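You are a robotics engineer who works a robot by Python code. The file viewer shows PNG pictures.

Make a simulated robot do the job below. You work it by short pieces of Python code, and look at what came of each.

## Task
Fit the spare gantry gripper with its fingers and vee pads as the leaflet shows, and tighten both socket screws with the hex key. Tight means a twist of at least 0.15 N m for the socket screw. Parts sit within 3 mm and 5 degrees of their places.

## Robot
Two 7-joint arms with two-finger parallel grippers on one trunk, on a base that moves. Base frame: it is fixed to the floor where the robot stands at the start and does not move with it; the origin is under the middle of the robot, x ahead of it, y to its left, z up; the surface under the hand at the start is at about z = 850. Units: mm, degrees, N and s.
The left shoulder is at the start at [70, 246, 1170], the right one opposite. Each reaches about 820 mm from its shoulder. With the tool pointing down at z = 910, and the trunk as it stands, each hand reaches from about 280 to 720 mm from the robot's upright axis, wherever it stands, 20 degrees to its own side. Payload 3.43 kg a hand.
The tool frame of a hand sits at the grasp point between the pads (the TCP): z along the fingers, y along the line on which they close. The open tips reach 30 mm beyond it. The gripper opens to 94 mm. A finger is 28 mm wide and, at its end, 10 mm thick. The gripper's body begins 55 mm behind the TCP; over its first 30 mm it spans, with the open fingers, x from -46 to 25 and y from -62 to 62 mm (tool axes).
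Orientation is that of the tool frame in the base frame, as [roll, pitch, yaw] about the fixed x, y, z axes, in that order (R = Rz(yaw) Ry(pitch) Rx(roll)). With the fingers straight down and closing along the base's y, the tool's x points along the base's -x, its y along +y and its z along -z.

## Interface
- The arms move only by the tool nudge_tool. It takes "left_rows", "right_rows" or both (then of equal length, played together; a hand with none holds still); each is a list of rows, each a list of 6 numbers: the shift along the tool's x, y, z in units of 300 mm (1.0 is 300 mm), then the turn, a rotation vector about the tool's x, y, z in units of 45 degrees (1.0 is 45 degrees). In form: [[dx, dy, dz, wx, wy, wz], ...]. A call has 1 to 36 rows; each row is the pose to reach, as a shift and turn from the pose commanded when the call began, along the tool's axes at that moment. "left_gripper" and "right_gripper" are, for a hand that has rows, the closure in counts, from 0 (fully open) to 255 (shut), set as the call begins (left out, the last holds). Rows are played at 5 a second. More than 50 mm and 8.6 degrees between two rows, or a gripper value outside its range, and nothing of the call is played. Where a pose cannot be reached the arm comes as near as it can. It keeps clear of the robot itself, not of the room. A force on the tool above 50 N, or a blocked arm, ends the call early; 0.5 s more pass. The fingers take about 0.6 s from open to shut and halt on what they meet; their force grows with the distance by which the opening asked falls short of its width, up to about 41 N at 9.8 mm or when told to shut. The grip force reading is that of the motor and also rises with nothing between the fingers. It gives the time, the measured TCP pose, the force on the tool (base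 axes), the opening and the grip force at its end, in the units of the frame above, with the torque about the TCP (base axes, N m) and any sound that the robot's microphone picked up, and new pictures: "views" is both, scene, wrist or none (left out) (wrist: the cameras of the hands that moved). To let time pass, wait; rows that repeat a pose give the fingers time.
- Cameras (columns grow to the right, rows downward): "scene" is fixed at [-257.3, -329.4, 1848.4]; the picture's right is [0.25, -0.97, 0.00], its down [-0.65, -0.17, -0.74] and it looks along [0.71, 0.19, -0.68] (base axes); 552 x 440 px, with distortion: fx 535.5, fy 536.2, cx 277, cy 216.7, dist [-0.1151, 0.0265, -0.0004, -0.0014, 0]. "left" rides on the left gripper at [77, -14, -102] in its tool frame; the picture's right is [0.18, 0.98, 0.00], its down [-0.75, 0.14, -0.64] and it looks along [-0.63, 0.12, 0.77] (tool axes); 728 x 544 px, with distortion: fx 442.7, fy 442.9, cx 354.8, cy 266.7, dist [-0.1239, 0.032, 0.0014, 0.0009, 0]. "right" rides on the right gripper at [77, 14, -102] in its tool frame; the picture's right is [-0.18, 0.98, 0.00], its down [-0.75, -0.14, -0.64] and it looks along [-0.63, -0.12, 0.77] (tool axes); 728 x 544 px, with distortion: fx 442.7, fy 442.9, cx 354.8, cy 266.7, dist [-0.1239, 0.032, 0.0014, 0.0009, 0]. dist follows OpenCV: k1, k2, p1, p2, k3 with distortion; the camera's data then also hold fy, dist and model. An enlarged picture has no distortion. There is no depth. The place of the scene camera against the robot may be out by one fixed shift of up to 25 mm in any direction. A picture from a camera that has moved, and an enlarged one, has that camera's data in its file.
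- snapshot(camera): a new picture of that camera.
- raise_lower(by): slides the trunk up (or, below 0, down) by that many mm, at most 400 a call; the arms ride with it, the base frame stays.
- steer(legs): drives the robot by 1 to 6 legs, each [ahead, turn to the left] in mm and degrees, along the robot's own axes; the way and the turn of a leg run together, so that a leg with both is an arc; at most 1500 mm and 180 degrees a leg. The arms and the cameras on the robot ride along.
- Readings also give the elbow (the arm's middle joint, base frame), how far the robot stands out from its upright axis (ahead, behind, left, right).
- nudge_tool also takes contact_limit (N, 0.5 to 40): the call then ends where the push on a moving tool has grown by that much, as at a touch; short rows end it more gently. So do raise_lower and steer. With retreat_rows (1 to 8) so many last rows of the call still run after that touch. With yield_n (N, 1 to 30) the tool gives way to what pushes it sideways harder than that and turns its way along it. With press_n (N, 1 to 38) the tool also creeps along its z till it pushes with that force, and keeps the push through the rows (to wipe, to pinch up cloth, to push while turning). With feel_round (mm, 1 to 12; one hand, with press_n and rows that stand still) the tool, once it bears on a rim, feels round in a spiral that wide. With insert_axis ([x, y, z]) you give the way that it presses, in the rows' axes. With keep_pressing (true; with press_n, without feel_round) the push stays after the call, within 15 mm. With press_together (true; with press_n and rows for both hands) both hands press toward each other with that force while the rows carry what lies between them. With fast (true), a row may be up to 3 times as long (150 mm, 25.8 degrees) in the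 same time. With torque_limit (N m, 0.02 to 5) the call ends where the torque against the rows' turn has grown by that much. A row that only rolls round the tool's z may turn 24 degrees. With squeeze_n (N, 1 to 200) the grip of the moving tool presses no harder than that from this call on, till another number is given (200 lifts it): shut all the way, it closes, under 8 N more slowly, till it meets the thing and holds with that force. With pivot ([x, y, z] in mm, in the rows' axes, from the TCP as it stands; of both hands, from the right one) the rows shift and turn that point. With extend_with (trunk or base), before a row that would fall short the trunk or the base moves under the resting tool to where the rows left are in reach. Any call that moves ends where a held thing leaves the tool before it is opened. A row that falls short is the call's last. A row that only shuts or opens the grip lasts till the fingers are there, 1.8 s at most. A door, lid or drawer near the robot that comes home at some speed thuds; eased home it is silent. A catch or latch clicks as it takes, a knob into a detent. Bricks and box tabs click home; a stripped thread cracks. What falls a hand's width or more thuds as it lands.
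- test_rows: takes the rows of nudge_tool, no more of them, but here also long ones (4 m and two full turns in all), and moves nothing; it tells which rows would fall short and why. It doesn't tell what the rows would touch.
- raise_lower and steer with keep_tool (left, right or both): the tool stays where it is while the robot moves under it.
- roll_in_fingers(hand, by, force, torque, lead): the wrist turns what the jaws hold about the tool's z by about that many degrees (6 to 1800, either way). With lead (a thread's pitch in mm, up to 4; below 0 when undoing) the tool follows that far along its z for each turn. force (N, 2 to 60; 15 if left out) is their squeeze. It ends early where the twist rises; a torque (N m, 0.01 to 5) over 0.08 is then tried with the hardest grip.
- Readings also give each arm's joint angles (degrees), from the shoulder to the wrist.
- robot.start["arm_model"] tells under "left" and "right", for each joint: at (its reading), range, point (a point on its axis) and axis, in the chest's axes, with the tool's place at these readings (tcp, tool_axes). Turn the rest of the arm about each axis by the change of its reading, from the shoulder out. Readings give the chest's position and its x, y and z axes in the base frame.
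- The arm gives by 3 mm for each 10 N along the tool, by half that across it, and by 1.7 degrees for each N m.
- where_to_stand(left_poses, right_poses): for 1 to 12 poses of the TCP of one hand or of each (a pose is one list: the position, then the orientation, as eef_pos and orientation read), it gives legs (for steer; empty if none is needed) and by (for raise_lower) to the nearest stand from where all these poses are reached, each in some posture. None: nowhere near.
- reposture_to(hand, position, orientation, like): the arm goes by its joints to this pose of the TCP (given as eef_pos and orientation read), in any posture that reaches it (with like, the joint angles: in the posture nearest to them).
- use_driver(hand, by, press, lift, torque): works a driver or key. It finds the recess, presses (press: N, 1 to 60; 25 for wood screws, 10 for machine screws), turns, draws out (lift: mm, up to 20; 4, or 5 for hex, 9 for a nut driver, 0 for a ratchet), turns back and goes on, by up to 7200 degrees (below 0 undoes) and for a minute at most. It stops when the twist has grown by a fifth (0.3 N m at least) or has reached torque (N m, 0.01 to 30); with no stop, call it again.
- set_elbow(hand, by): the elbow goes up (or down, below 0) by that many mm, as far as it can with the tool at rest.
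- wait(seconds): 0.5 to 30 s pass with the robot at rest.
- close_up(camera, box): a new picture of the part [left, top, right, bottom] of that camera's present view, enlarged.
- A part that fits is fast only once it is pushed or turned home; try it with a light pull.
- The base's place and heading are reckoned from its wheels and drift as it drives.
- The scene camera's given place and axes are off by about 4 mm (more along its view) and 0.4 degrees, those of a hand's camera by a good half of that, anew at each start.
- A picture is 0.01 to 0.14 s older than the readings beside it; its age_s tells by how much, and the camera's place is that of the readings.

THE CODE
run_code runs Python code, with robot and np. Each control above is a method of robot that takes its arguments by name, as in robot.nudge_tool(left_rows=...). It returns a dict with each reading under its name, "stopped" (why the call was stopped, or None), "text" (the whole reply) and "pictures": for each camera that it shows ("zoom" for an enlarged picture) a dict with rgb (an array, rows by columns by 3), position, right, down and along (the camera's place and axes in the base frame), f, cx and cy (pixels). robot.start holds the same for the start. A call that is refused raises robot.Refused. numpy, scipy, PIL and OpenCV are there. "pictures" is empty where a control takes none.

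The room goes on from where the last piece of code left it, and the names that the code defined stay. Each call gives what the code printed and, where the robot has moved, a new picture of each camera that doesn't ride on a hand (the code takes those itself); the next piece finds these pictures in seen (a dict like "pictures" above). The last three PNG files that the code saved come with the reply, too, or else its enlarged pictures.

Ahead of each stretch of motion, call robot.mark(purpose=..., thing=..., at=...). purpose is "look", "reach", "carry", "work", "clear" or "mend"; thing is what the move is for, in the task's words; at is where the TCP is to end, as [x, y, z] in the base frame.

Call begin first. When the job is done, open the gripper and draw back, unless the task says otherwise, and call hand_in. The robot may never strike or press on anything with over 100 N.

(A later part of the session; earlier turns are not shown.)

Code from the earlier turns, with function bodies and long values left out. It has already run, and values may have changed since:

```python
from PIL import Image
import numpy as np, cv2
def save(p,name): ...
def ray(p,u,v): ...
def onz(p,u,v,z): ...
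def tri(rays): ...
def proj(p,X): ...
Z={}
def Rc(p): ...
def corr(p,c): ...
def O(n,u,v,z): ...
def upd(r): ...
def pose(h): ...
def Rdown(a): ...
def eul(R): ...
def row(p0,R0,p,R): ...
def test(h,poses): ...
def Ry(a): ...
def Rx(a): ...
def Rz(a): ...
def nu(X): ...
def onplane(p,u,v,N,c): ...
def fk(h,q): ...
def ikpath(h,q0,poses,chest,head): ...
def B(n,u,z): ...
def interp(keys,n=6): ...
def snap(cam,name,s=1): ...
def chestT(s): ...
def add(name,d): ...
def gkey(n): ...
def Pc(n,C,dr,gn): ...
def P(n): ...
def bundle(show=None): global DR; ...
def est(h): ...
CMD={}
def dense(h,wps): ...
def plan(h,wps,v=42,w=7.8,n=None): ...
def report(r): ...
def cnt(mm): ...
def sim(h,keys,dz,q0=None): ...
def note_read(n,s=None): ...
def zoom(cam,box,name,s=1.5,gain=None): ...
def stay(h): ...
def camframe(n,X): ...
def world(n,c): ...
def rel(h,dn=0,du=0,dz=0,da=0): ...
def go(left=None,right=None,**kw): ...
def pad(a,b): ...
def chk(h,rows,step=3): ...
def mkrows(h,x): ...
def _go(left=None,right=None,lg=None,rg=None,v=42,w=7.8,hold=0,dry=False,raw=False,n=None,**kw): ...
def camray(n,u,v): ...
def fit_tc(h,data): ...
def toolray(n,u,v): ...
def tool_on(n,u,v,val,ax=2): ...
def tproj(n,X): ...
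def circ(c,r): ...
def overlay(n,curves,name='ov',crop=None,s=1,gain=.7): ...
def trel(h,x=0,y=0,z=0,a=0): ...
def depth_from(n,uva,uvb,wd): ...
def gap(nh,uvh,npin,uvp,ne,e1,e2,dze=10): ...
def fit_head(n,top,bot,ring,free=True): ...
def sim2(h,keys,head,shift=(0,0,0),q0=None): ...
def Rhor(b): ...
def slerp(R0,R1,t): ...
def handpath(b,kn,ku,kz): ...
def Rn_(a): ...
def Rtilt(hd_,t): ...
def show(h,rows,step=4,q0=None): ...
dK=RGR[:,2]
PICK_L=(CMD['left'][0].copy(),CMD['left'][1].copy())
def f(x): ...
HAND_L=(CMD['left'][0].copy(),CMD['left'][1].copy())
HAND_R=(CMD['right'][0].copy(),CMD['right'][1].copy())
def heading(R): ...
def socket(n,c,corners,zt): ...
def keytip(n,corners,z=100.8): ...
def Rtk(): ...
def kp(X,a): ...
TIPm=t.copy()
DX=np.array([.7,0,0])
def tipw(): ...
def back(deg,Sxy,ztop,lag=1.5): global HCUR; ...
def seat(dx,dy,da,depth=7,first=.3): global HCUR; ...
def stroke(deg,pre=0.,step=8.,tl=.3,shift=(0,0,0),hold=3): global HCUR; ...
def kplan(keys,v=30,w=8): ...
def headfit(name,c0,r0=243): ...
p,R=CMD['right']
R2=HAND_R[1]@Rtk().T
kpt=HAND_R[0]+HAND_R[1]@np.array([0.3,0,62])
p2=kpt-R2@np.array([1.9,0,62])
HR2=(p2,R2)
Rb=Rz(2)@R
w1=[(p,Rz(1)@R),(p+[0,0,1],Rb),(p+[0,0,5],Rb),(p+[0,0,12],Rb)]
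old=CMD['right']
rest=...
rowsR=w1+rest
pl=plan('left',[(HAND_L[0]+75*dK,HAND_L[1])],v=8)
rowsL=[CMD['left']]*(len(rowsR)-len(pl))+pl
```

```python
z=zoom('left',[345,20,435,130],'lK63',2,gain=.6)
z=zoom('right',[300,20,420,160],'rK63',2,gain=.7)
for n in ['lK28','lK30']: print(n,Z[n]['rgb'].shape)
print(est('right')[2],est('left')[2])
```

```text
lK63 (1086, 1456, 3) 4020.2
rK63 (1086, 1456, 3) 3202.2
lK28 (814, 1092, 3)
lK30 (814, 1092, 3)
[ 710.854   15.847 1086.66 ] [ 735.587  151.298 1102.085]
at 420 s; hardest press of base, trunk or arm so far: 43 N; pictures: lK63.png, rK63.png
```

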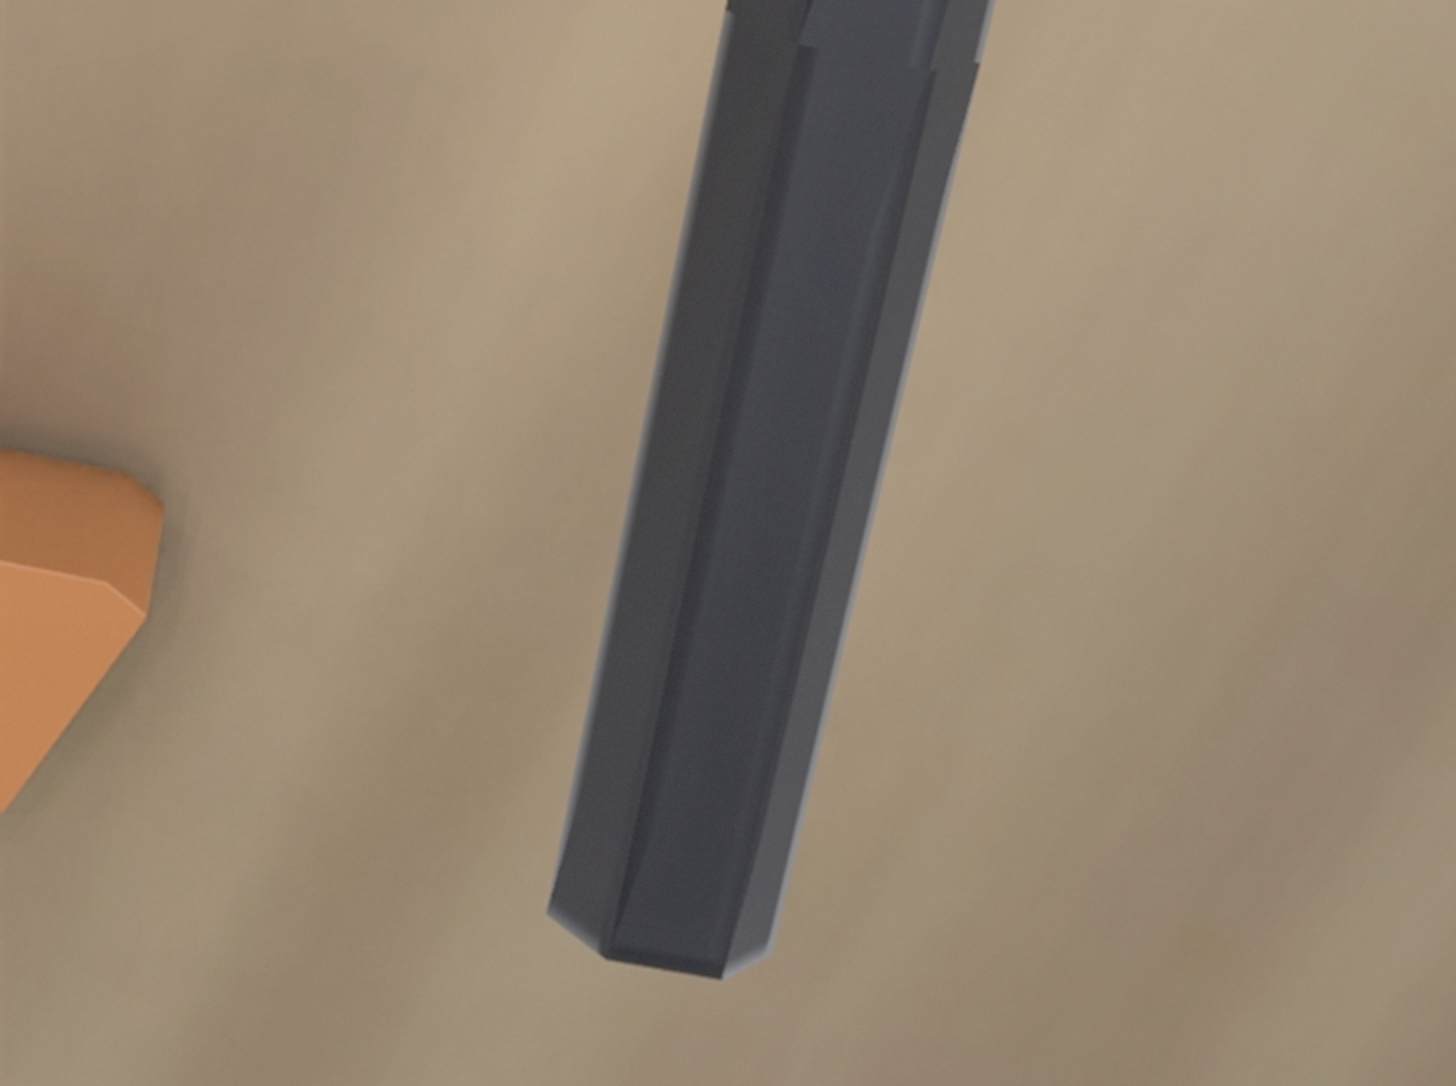

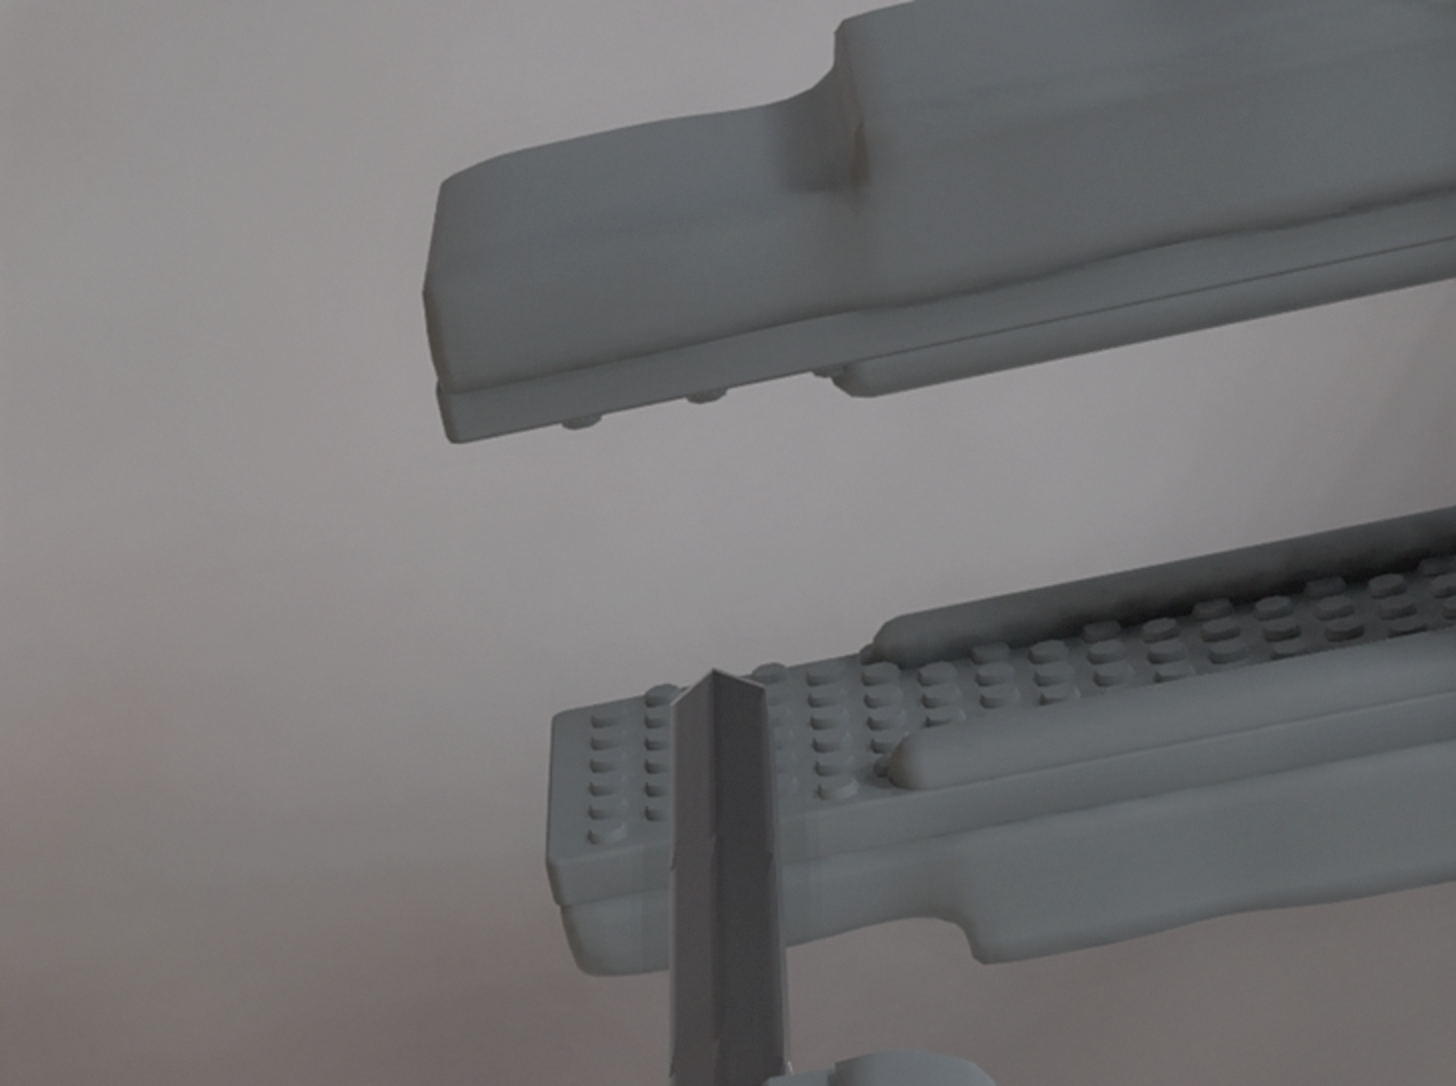

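```python
print('tip',depth_from('lK63',(547,910),(772,950),6.93))
print('mid',depth_from('lK63',(717,60),(969,100),6.93))
for zz in (14,17,20): print(zz,tool_on('lK63',659.5,930,zz),tool_on('lK63',843,80,zz))
# left finger corners seen from right camera (near edge of left fingers at right tool z ~ 62+75-14=123)
for zz in (121,123,125): print(zz,tool_on('rK63',455,442,zz),tool_on('rK63',552,860,zz), tool_on('rK63',1400,262,zz))
print(tool_on('rK63',715,672,102))
```

```text
tip (16.072175513480673, array([35.41,  1.88, 16.07]))
mid (18.23781616038925, array([58.06,  1.89, 18.24]))
14 [36.142  1.597 14.   ] [58.752  1.334 14.   ]
17 [35.08   1.987 17.   ] [58.264  1.718 17.   ]
20 [34.017  2.378 20.   ] [57.775  2.102 20.   ]
121 [ 17.344 -14.983 121.   ] [-11.358 -14.762 121.   ] [ 16.792  46.102 121.   ]
123 [ 16.81  -15.229 123.   ] [-12.153 -15.006 123.   ] [ 16.254  46.411 123.   ]
125 [ 16.277 -15.476 125.   ] [-12.947 -15.251 125.   ] [ 15.715  46.72  125.   ]
[  6.134   0.13  102.   ]
at 420 s; hardest press of base, trunk or arm so far: 43 N; pictures: none, as the robot has not moved
```

```python
tg=trel('left',74.6,1.9,-6)
robot.mark(purpose='reach',thing='hex key (take it from the right hand)',at=tg[0].round().tolist())
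r=go(left=[trel('left',25,1.6,-5),tg],v=18,hold=1,lg=cnt(20))
z=zoom('left',[300,30,440,230],'lK64',2,gain=.6)
z=zoom('right',[290,40,430,240],'rK64',2,gain=.7)
```

```text
t=421.8 stopped=None
 left: pos [721.8, 76.7, 1107.2] cmd [ 723.2   78.1 1107.4] ori [-179.8, 0.1, -99.6] F [-0.5, -0.1, 0.1] T [-0.01, 0.0, 0.0] open 19.6 grip 0.0 q [161.2, -1.5, 6.3, 113.8, 13.7, -55.0, 114.9] elbow(nu) [ 357.4  348.2 1498. ]
 right: pos [711.1, 15.1, 1086.4] cmd [ 712.1   16.6 1080.7] ori [89.2, 0.0, 168.7] F [-0.6, -0.7, -0.3] T [0.01, -0.01, 0.01] open 5.3 grip 41.1 q [52.4, 24.1, 108.9, 94.9, -31.2, -32.4, 15.1] elbow(nu) [ 578.3 -193.  1075.5]
 {"left joints allow a turn about the tool's z of": [360.0, -70.0], 'chest position': [232.0, -19.8, 1238.2], 'hardest press of base, trunk or arm so far': '43 N', 'stops so far': 1}
lK64 (1086, 1456, 3) 2287.2
rK64 (1086, 1456, 3) 2302.4
at 422 s; hardest press of base, trunk or arm so far: 43 N; pictures: scene, lK64.png, rK64.png
```

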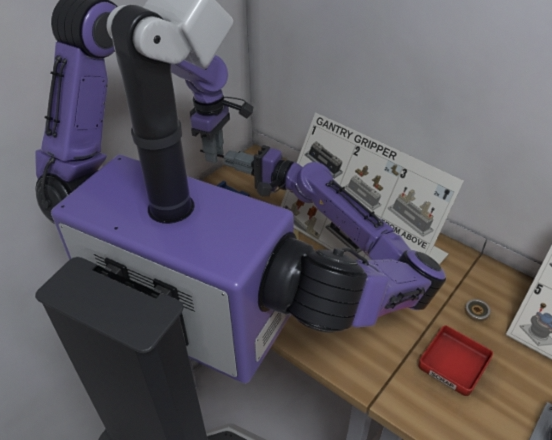

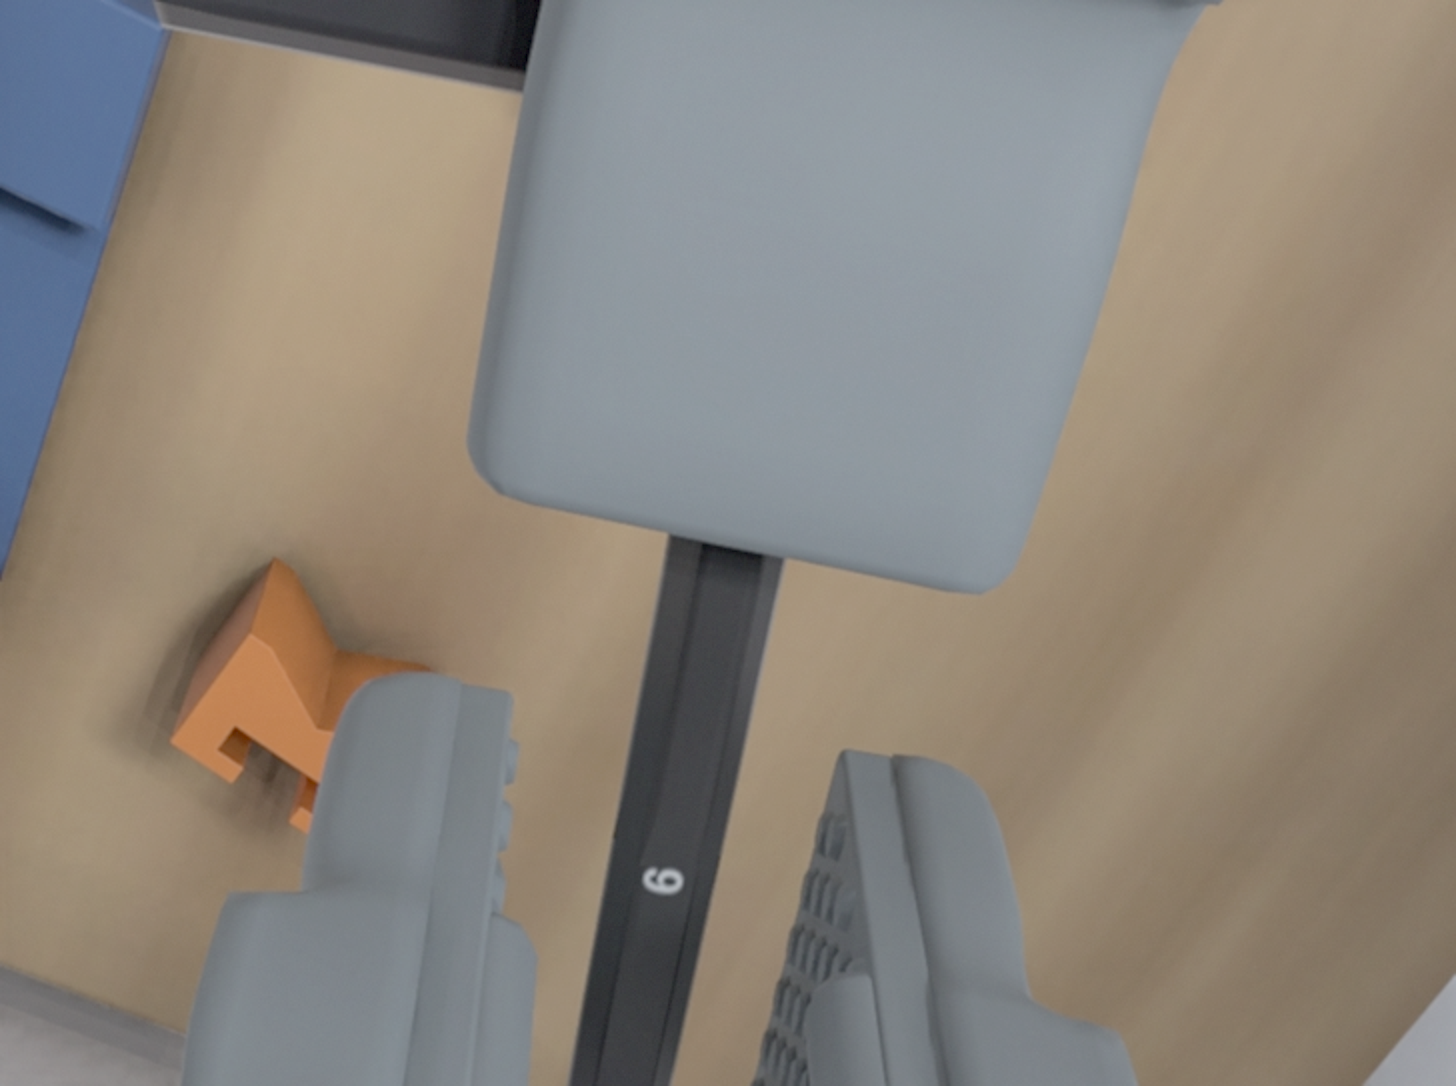

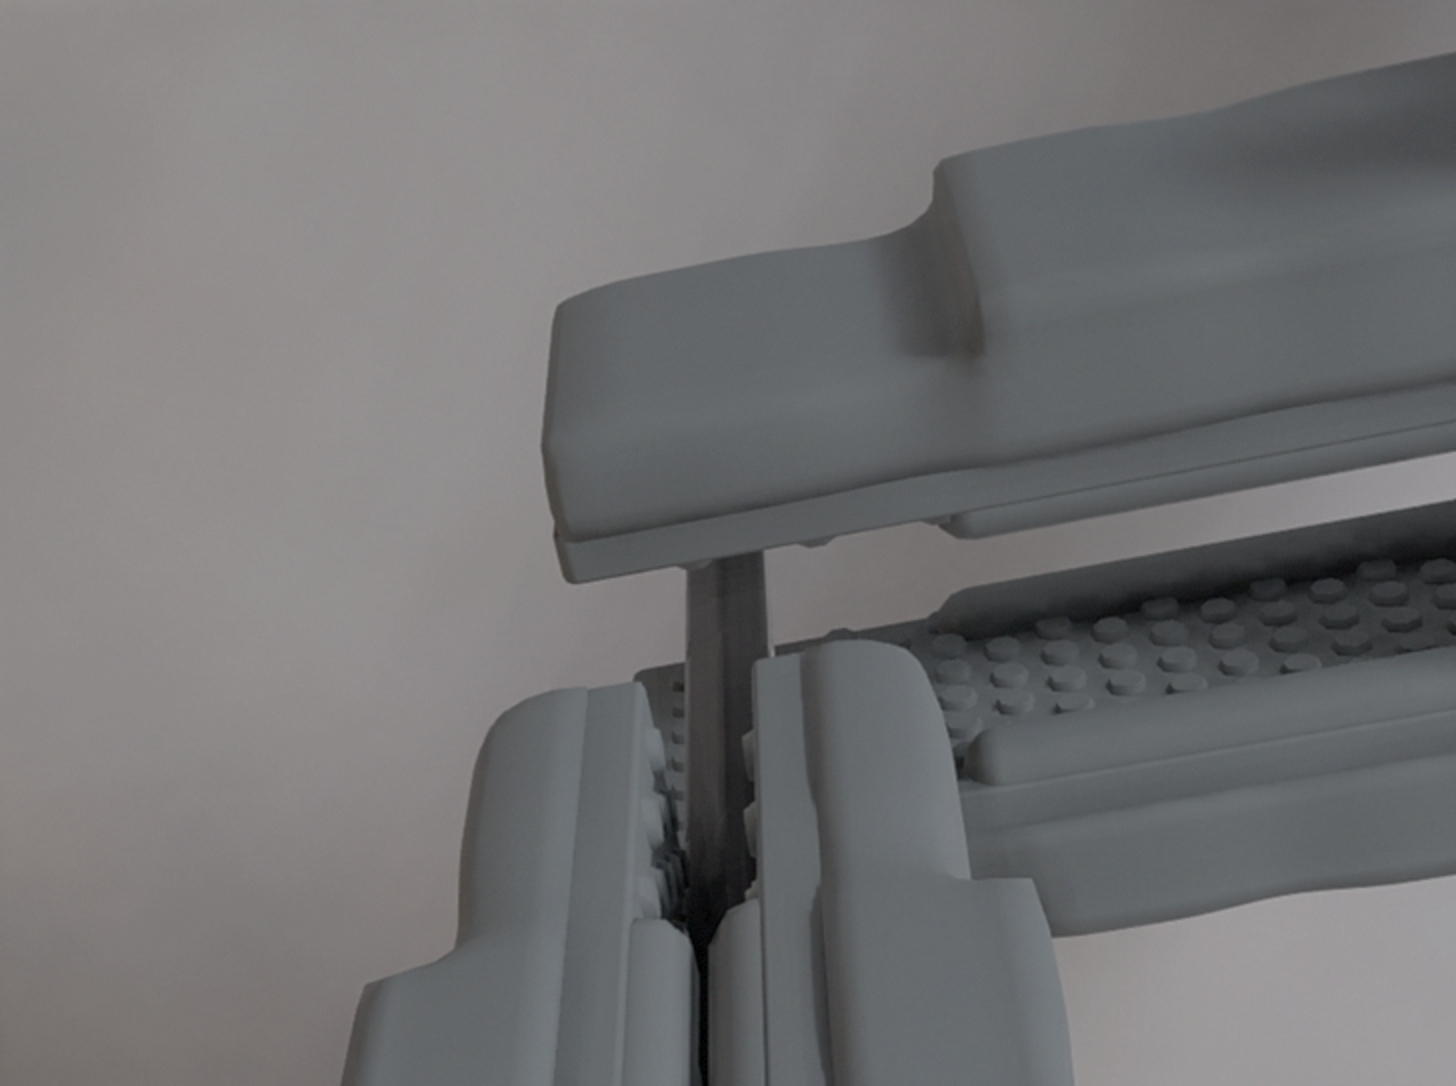

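```python
for a,b in [((667,535),(784,557)),((578,1040),(683,1060))]: print(depth_from('lK64',a,b,6.93), tool_on('lK64',(a[0]+b[0])/2,(a[1]+b[1])/2,21))
print('fingers',tool_on('lK64',513,692,30),tool_on('lK64',845,752,30))
print('short arm edge',tool_on('lK64',157,28,21),tool_on('lK64',522,91,21))
print(tool_on('rK64',572,582,48))
rows=plan('left',[(B(660,410,1060),slerp(HAND_L[1],PICK_L[1],.5)),(PICK_L[0]+[0,-2,60],PICK_L[1]),(PICK_L[0]+[0,-2,0],PICK_L[1])])
show('left',rows,2); go(left=rows,raw=True,dry=True);
for n in ['lK22','lK24']:
    Image.fromarray(Z[n]['rgb']).save(n+'_old.png')
```

```text
(24.684577595789136, array([27.35, -0.13, 24.68])) [28.794 -0.532 21.   ]
(18.33451066658862, array([-3.97, -0.05, 18.33])) [-5.754  0.237 21.   ]
fingers [ 13.56  -10.819  30.   ] [13.352 10.708 30.   ]
short arm edge [ 49.285 -33.216  21.   ] [ 49.758 -15.213  21.   ]
[12.635 -8.977 48.   ]
   [ 632.1  382.2 1098.1] [158.  -1.   6. 111.  12. -54. 113.] 0.0 elbow [ 369.5  356.9 1495.9] wrist [ 632.1  382.2 1288.1]
   [ 665.3  415.6 1051.2] [146.   3.   3. 103.   7. -51. 104.] 0.0 elbow [ 414.6  384.9 1462.5] wrist [ 665.3  415.6 1241.2]
   [697.3 450.8 994.6] [133.   6.   2.  92.   4. -49.  98.] 0.0 elbow [ 455.2  411.  1413.9] wrist [ 697.3  450.8 1184.6]
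   [708.5 463.5 924.3] [121.   7.   3.  84.   1. -44.  93.] 0.0 elbow [ 484.5  423.4 1361.2] wrist [ 708.5  463.5 1114.3]
   [708.5 463.5 887.3] [115.   7.   3.  80.   1. -41.  92.] 0.0 elbow [ 495.7  424.7 1334.1] wrist [ 708.5  463.5 1077.3]
9 rows: every row is in reach
at 422 s; hardest press of base, trunk or arm so far: 43 N; pictures: scene, lK22_old.png, lK24_old.png
```

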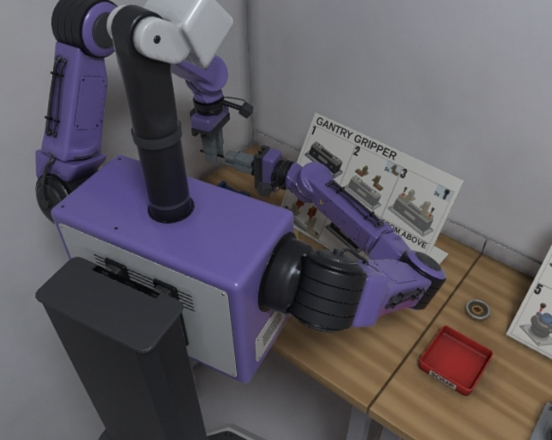

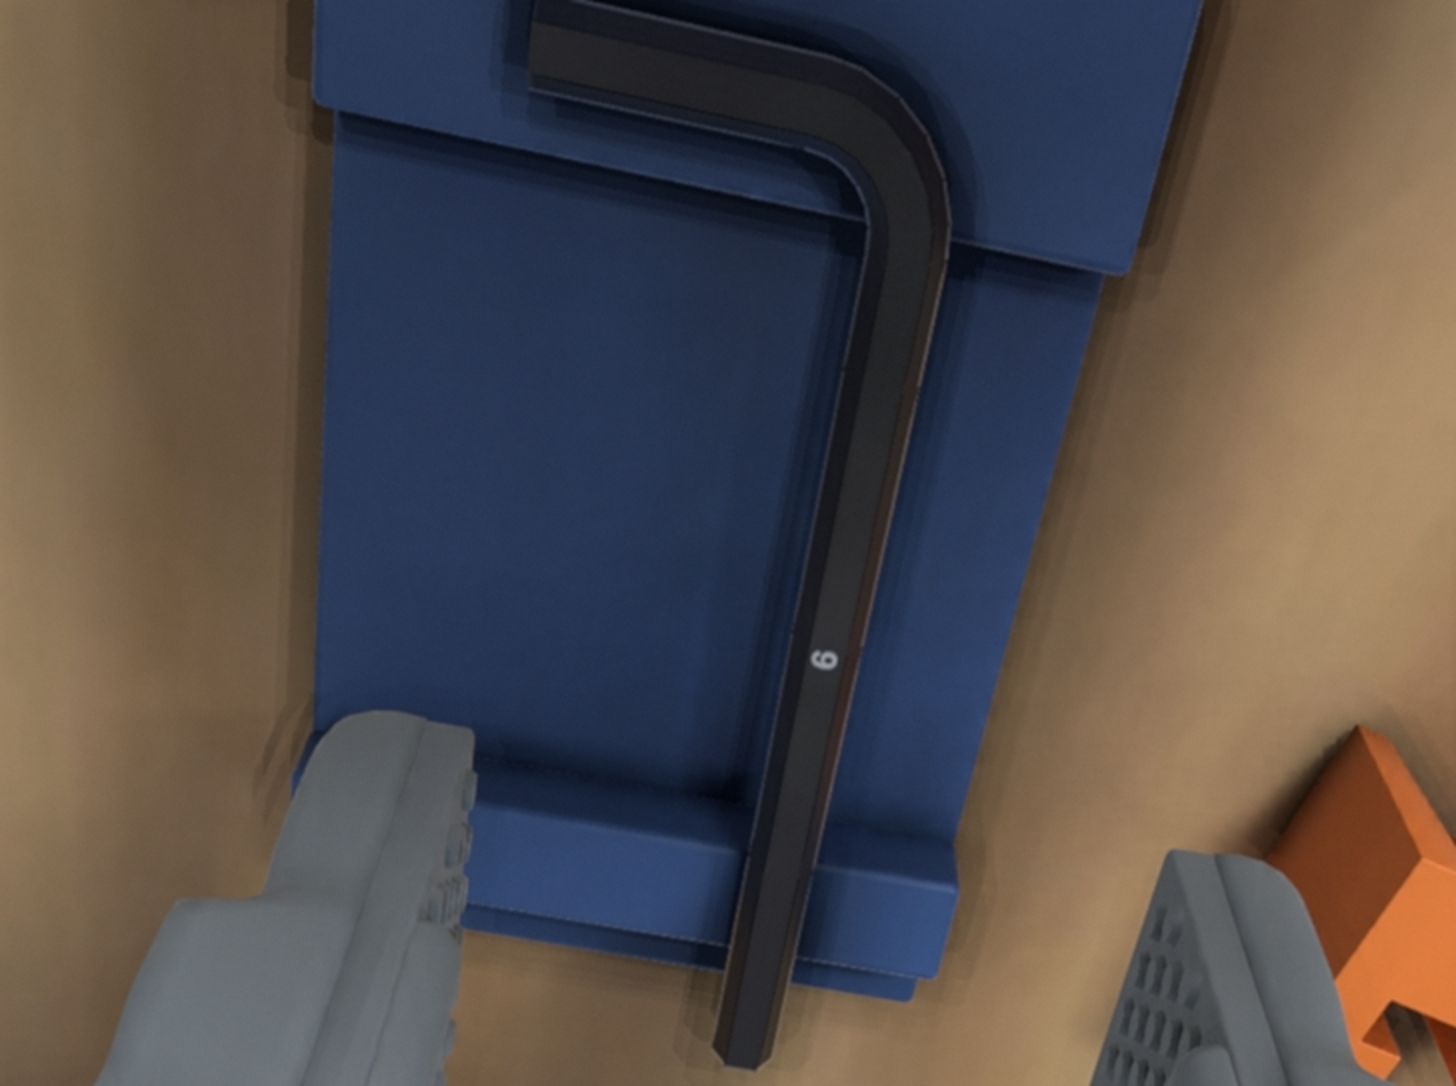

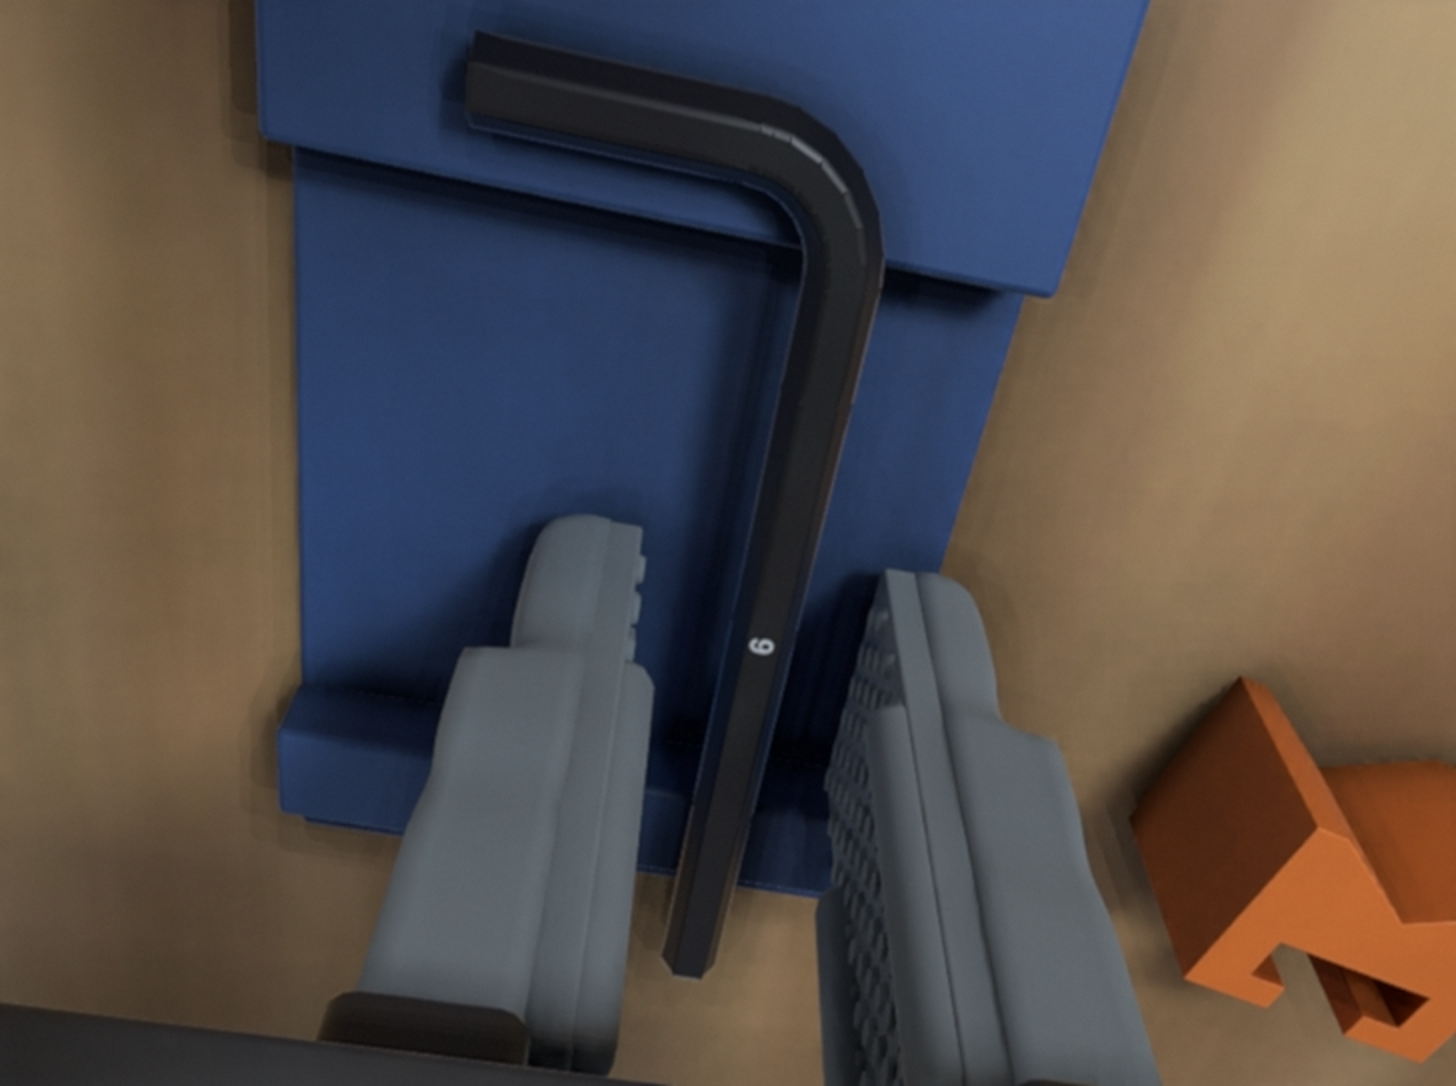

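```python
r=go(left=[CMD['left']],raw=True,lg=255,squeeze_n=200)
```

```text
t=422.4 stopped=None
 left: pos [722.2, 76.7, 1107.0] cmd [ 723.2   78.1 1107.4] ori [-179.8, 0.0, -99.4] F [0.0, 0.5, -0.2] T [-0.03, 0.03, 0.03] open 5.7 grip 40.7 q [161.1, -1.5, 6.3, 113.8, 13.7, -55.0, 115.0] elbow(nu) [ 358.6  349.4 1501.5]
 right: pos [711.1, 15.0, 1086.4] cmd [ 712.1   16.6 1080.7] ori [89.2, 0.0, 168.7] F [-0.7, 0.3, 0.1] T [0.03, -0.03, -0.02] open 5.3 grip 41.6 q [52.4, 24.2, 108.9, 95.0, -31.3, -32.1, 15.1] elbow(nu) [ 578.3 -193.  1075.5]
 {'left_mean force': [0.37, 0.17, 0.28], 'right_mean force': [-0.26, 0.06, -0.32], "left joints allow a turn about the tool's z of": [360.0, -70.0], 'chest position': [232.0, -19.8, 1238.2], 'hardest press of base, trunk or arm so far': '43 N', 'stops so far': 1}
at 422 s; hardest press of base, trunk or arm so far: 43 N; pictures: scene
```

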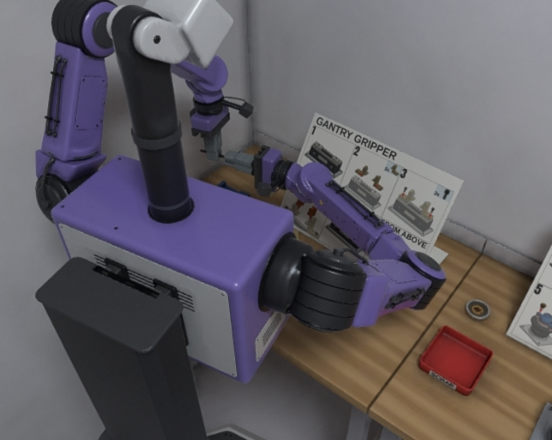

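```python
PARK_R=(B(520,-70,1070),Rdown(38))
R2=CMD['right'][1]
pr=plan('right',[trel('right',0,0,-45),(B(640,170,1100),slerp(R2,PARK_R[1],.25)),(B(590,40,1095),slerp(R2,PARK_R[1],.7)),PARK_R],v=40,w=7.5)
rowsR=[CMD['right']]*2+pr
pl=plan('left',[(B(660,410,1060),slerp(CMD['left'][1],PICK_L[1],.5)),(PICK_L[0]+[0,-2,80],PICK_L[1]),(PICK_L[0]+[0,-2,22],PICK_L[1])],v=26)
rowsL=[CMD['left']]*5+pl
rowsL,rowsR=pad(rowsL,rowsR); print(len(rowsL))
show('right',rowsR,2)
for k in rowsR[:7]: print(nu(k[0]))
go(left=rowsL,right=rowsR,raw=True,dry=True);
```

```text
19
   [ 639.5  313.7 1080.7] [ 53.  24. 108.  94. -32. -32.  15.] 0.0 elbow [ 577.5 -190.  1078. ] wrist [ 683.   128.8 1080.7]
   [ 643.6  299.1 1080.7] [ 52.  26. 109.  96. -31. -33.  15.] 0.0 elbow [ 575.1 -202.5 1078.3] wrist [ 687.1  114.1 1080.7]
   [ 651.2  237.7 1084.6] [ 56.  38. 108. 103. -30. -40.  20.] 0.0 elbow [ 575.  -254.4 1107.2] wrist [ 703.   56. 1105.]
   [ 642.8  181.9 1099. ] [ 66.  48. 104. 110. -33. -50.  30.] 0.0 elbow [ 574.8 -296.  1156.9] wrist [ 705.8   13.2 1159.5]
   [ 631.   136.5 1099.7] [ 74.  54. 102. 115. -36. -61.  37.] 0.0 elbow [ 566.9 -320.4 1189.4] wrist [ 698.1  -11.4 1198.2]
   [ 616.8   97.4 1098.4] [ 80.  58.  99. 120. -39. -73.  44.] 0.0 elbow [ 558.5 -335.7 1213.1] wrist [ 680.5  -23.3 1230.6]
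   [ 598.6   57.5 1096.1] [ 86.  62.  97. 127. -41. -84.  49.] 0.0 elbow [ 547.5 -349.2 1231.3] wrist [ 651.6  -30.9 1255.7]
   [ 574.    10.9 1091.1] [ 91.  67.  95. 136. -43. -95.  55.] 0.0 elbow [ 528.6 -367.2 1243.6] wrist [ 609.7  -42.4 1269.9]
   [ 539.6  -42.  1078. ] [ 106.   70.   81.  142.  -43. -104.   56.] 24.8 elbow [ 513.7 -377.3 1268.5] wrist [ 552.6  -59.5 1266.7]
   [ 520.  -70. 1070.] [ 124.   67.   61.  142.  -42. -102.   52.] 53.8 elbow [ 511.5 -371.2 1305.1] wrist [ 520.  -70. 1260.]
[ 639.5  313.7 1080.7]
[ 639.5  313.7 1080.7]
[ 643.6  299.1 1080.7]
[ 649.9  269.3 1080.7]
[ 651.2  237.7 1084.6]
[ 648.1  208.5 1092.5]
[ 642.8  181.9 1099. ]
19 rows: right hand would fall short: row 17, 18, 19 (row 17: joint 4 at its end (1 is at the shoulder); short by 22.0 mm and 4.0 degrees; the last pose is in reach with the trunk moved by -150.0 mm; with extend_with the robot looks for a place from which the rows are in reach)
at 422 s; hardest press of base, trunk or arm so far: 43 N; pictures: scene
```

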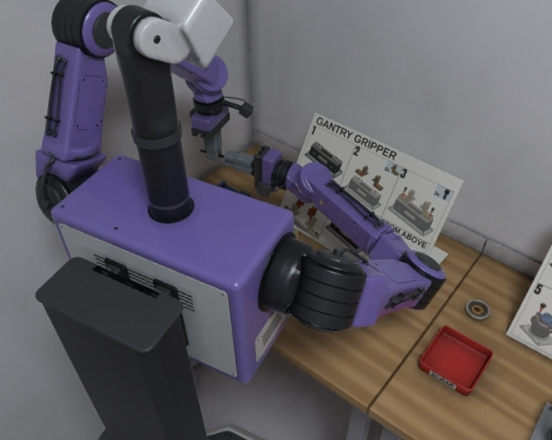

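```python
PARK_R=(B(630,-80,1075),Rdown(72))
pr=plan('right',[trel('right',0,0,-45),(B(648,170,1097),slerp(R2,PARK_R[1],.25)),(B(640,40,1092),slerp(R2,PARK_R[1],.68)),PARK_R],v=40,w=7.5)
rowsR=[CMD['right']]*2+pr
rowsL=[CMD['left']]*5+pl
rowsL,rowsR=pad(rowsL,rowsR); print(len(rowsL))
show('right',rowsR,3)
t=robot.test_rows(left_rows=mkrows('left',rowsL),right_rows=mkrows('right',rowsR))['text']; print(t)
if 'every row is in reach' in t:
    robot.mark(purpose='carry',thing='hex key (to its rest; right hand lets go)',at=rowsL[-1][0].round().tolist())
    r=go(left=rowsL,right=rowsR,raw=True,rg=cnt(40))
    snap('right','r65')
    z=zoom('left',[230,20,500,260],'lK65',2,gain=.8)
```

```text
21
   [ 643.5  298.8 1080.7] [ 52.  26. 109.  96. -31. -33.  15.] 0.0 elbow [ 575.1 -202.8 1078.3] wrist [ 687.   113.8 1080.7]
   [ 651.5  214.3 1089. ] [ 58.  40. 109. 102. -28. -50.  20.] 0.0 elbow [ 576.2 -265.1 1119. ] wrist [ 718.2   39.3 1121.1]
   [ 647.1  148.7 1096.9] [ 67.  48. 107. 106. -28. -69.  24.] 0.0 elbow [ 576.8 -296.4 1163.7] wrist [ 733.2    0.4 1178.6]
   [ 643.9   94.1 1095.1] [ 75.  52. 105. 109. -30. -87.  25.] 0.0 elbow [ 573.8 -312.4 1194.6] wrist [ 730.1  -16.6 1223.2]
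   [ 639.8   37.2 1091.8] [  81.   57.  103.  115.  -33. -101.   25.] 0.0 elbow [ 562.7 -331.3 1217.7] wrist [ 706.7  -30.3 1256.3]
   [ 634.4  -30.7 1083.4] [  84.   65.  101.  126.  -40. -113.   21.] 0.0 elbow [ 534.  -362.3 1230.1] wrist [ 665.2  -55.7 1269.2]
   [ 630.  -80. 1075.] [  84.   74.  102.  134.  -48. -117.   15.] 0.0 elbow [ 500.9 -388.3 1232.9] wrist [ 630.  -80. 1265.]
every row is in reach
t=427.4 stopped=None
 left: pos [837.1, 121.9, 910.1] cmd [837.6 123.5 909.3] ori [-179.6, -0.1, -114.5] F [-0.4, 0.8, -0.4] T [0.01, 0.02, 0.03] open 5.7 grip 41.1 q [119.3, 7.5, 3.2, 83.4, 0.1, -41.8, 92.8] elbow(nu) [ 488.   425.2 1353.4]
 right: pos [539.5, -337.2, 1074.7] cmd [ 538.3 -336.9 1075. ] ori [179.9, 0.6, -107.5] F [-0.2, 0.0, 0.6] T [-0.02, 0.02, -0.04] open 40.0 grip 0.1 q [85.0, 74.2, 100.7, 134.0, -47.7, -116.1, 13.3] elbow(nu) [ 499.7 -389.6 1232.2]
 {"left joints allow a turn about the tool's z of": [310.0, -110.0], "right joints allow a turn about the tool's z of": [160.0, -200.0], 'chest position': [232.0, -19.9, 1237.4], 'hardest press of base, trunk or arm so far': '43 N', 'stops so far': 1}
lK65 (1086, 1456, 3) 1894.6
at 427 s; hardest press of base, trunk or arm so far: 43 N; pictures: scene, r65.png, lK65.png
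```

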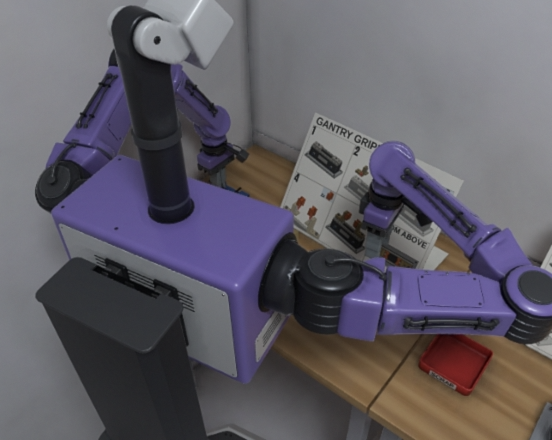

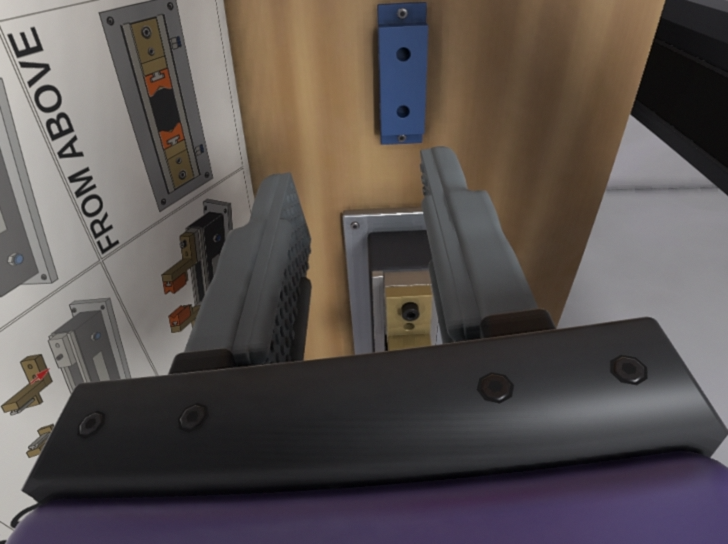

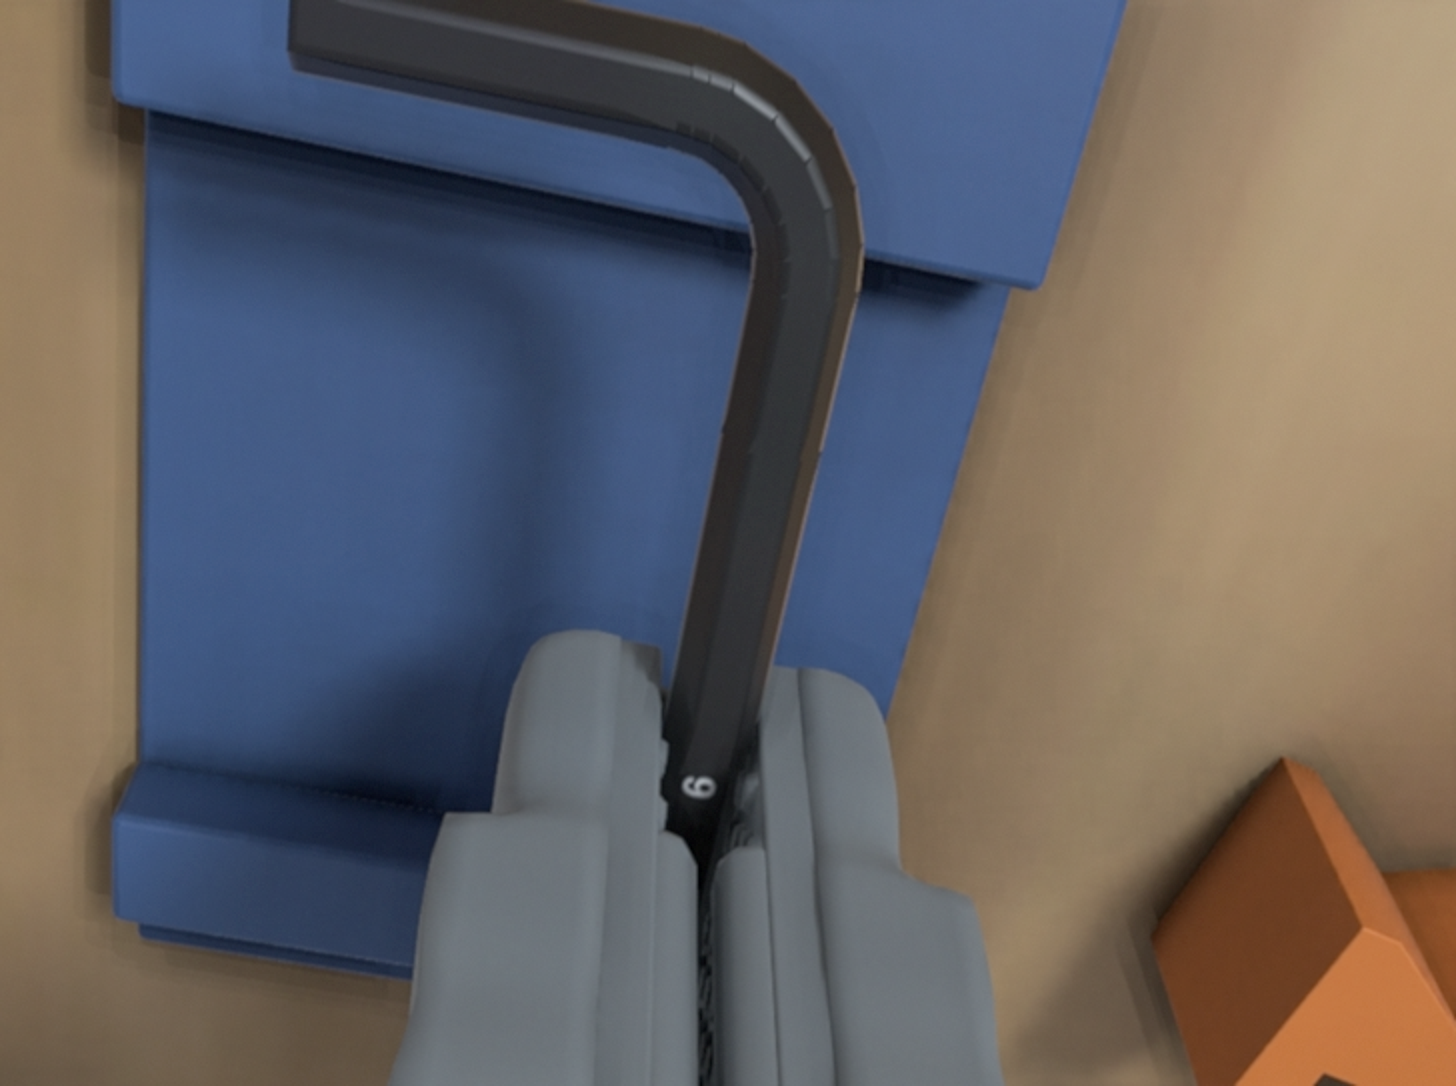

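```python
for a,b in [((262,138),(115,100)),((1052,296),(1040,290)),((282,812),(117,917))]:
    print(tool_on('lK24',*a,24),tool_on('lK65',*b,46.3))
print('key',tool_on('lK24',468,125,22),tool_on('lK65',291,66,22))
snap('left','l65')
z=zoom('left',[460,130,640,310],'lP65',2,gain=.8)
```

```text
[ 44.98  -48.788  24.   ] [ 40.171 -48.456  46.3  ]
[44.823 19.668 24.   ] [39.718 20.467 46.3  ]
[-25.983 -49.151  24.   ] [-31.051 -48.783  46.3  ]
key [ 49.509 -31.743  22.   ] [ 50.027 -32.569  22.   ]
lP65 (1086, 1456, 3) 2516.0
at 427 s; hardest press of base, trunk or arm so far: 43 N; pictures: l65.png, lP65.png
```

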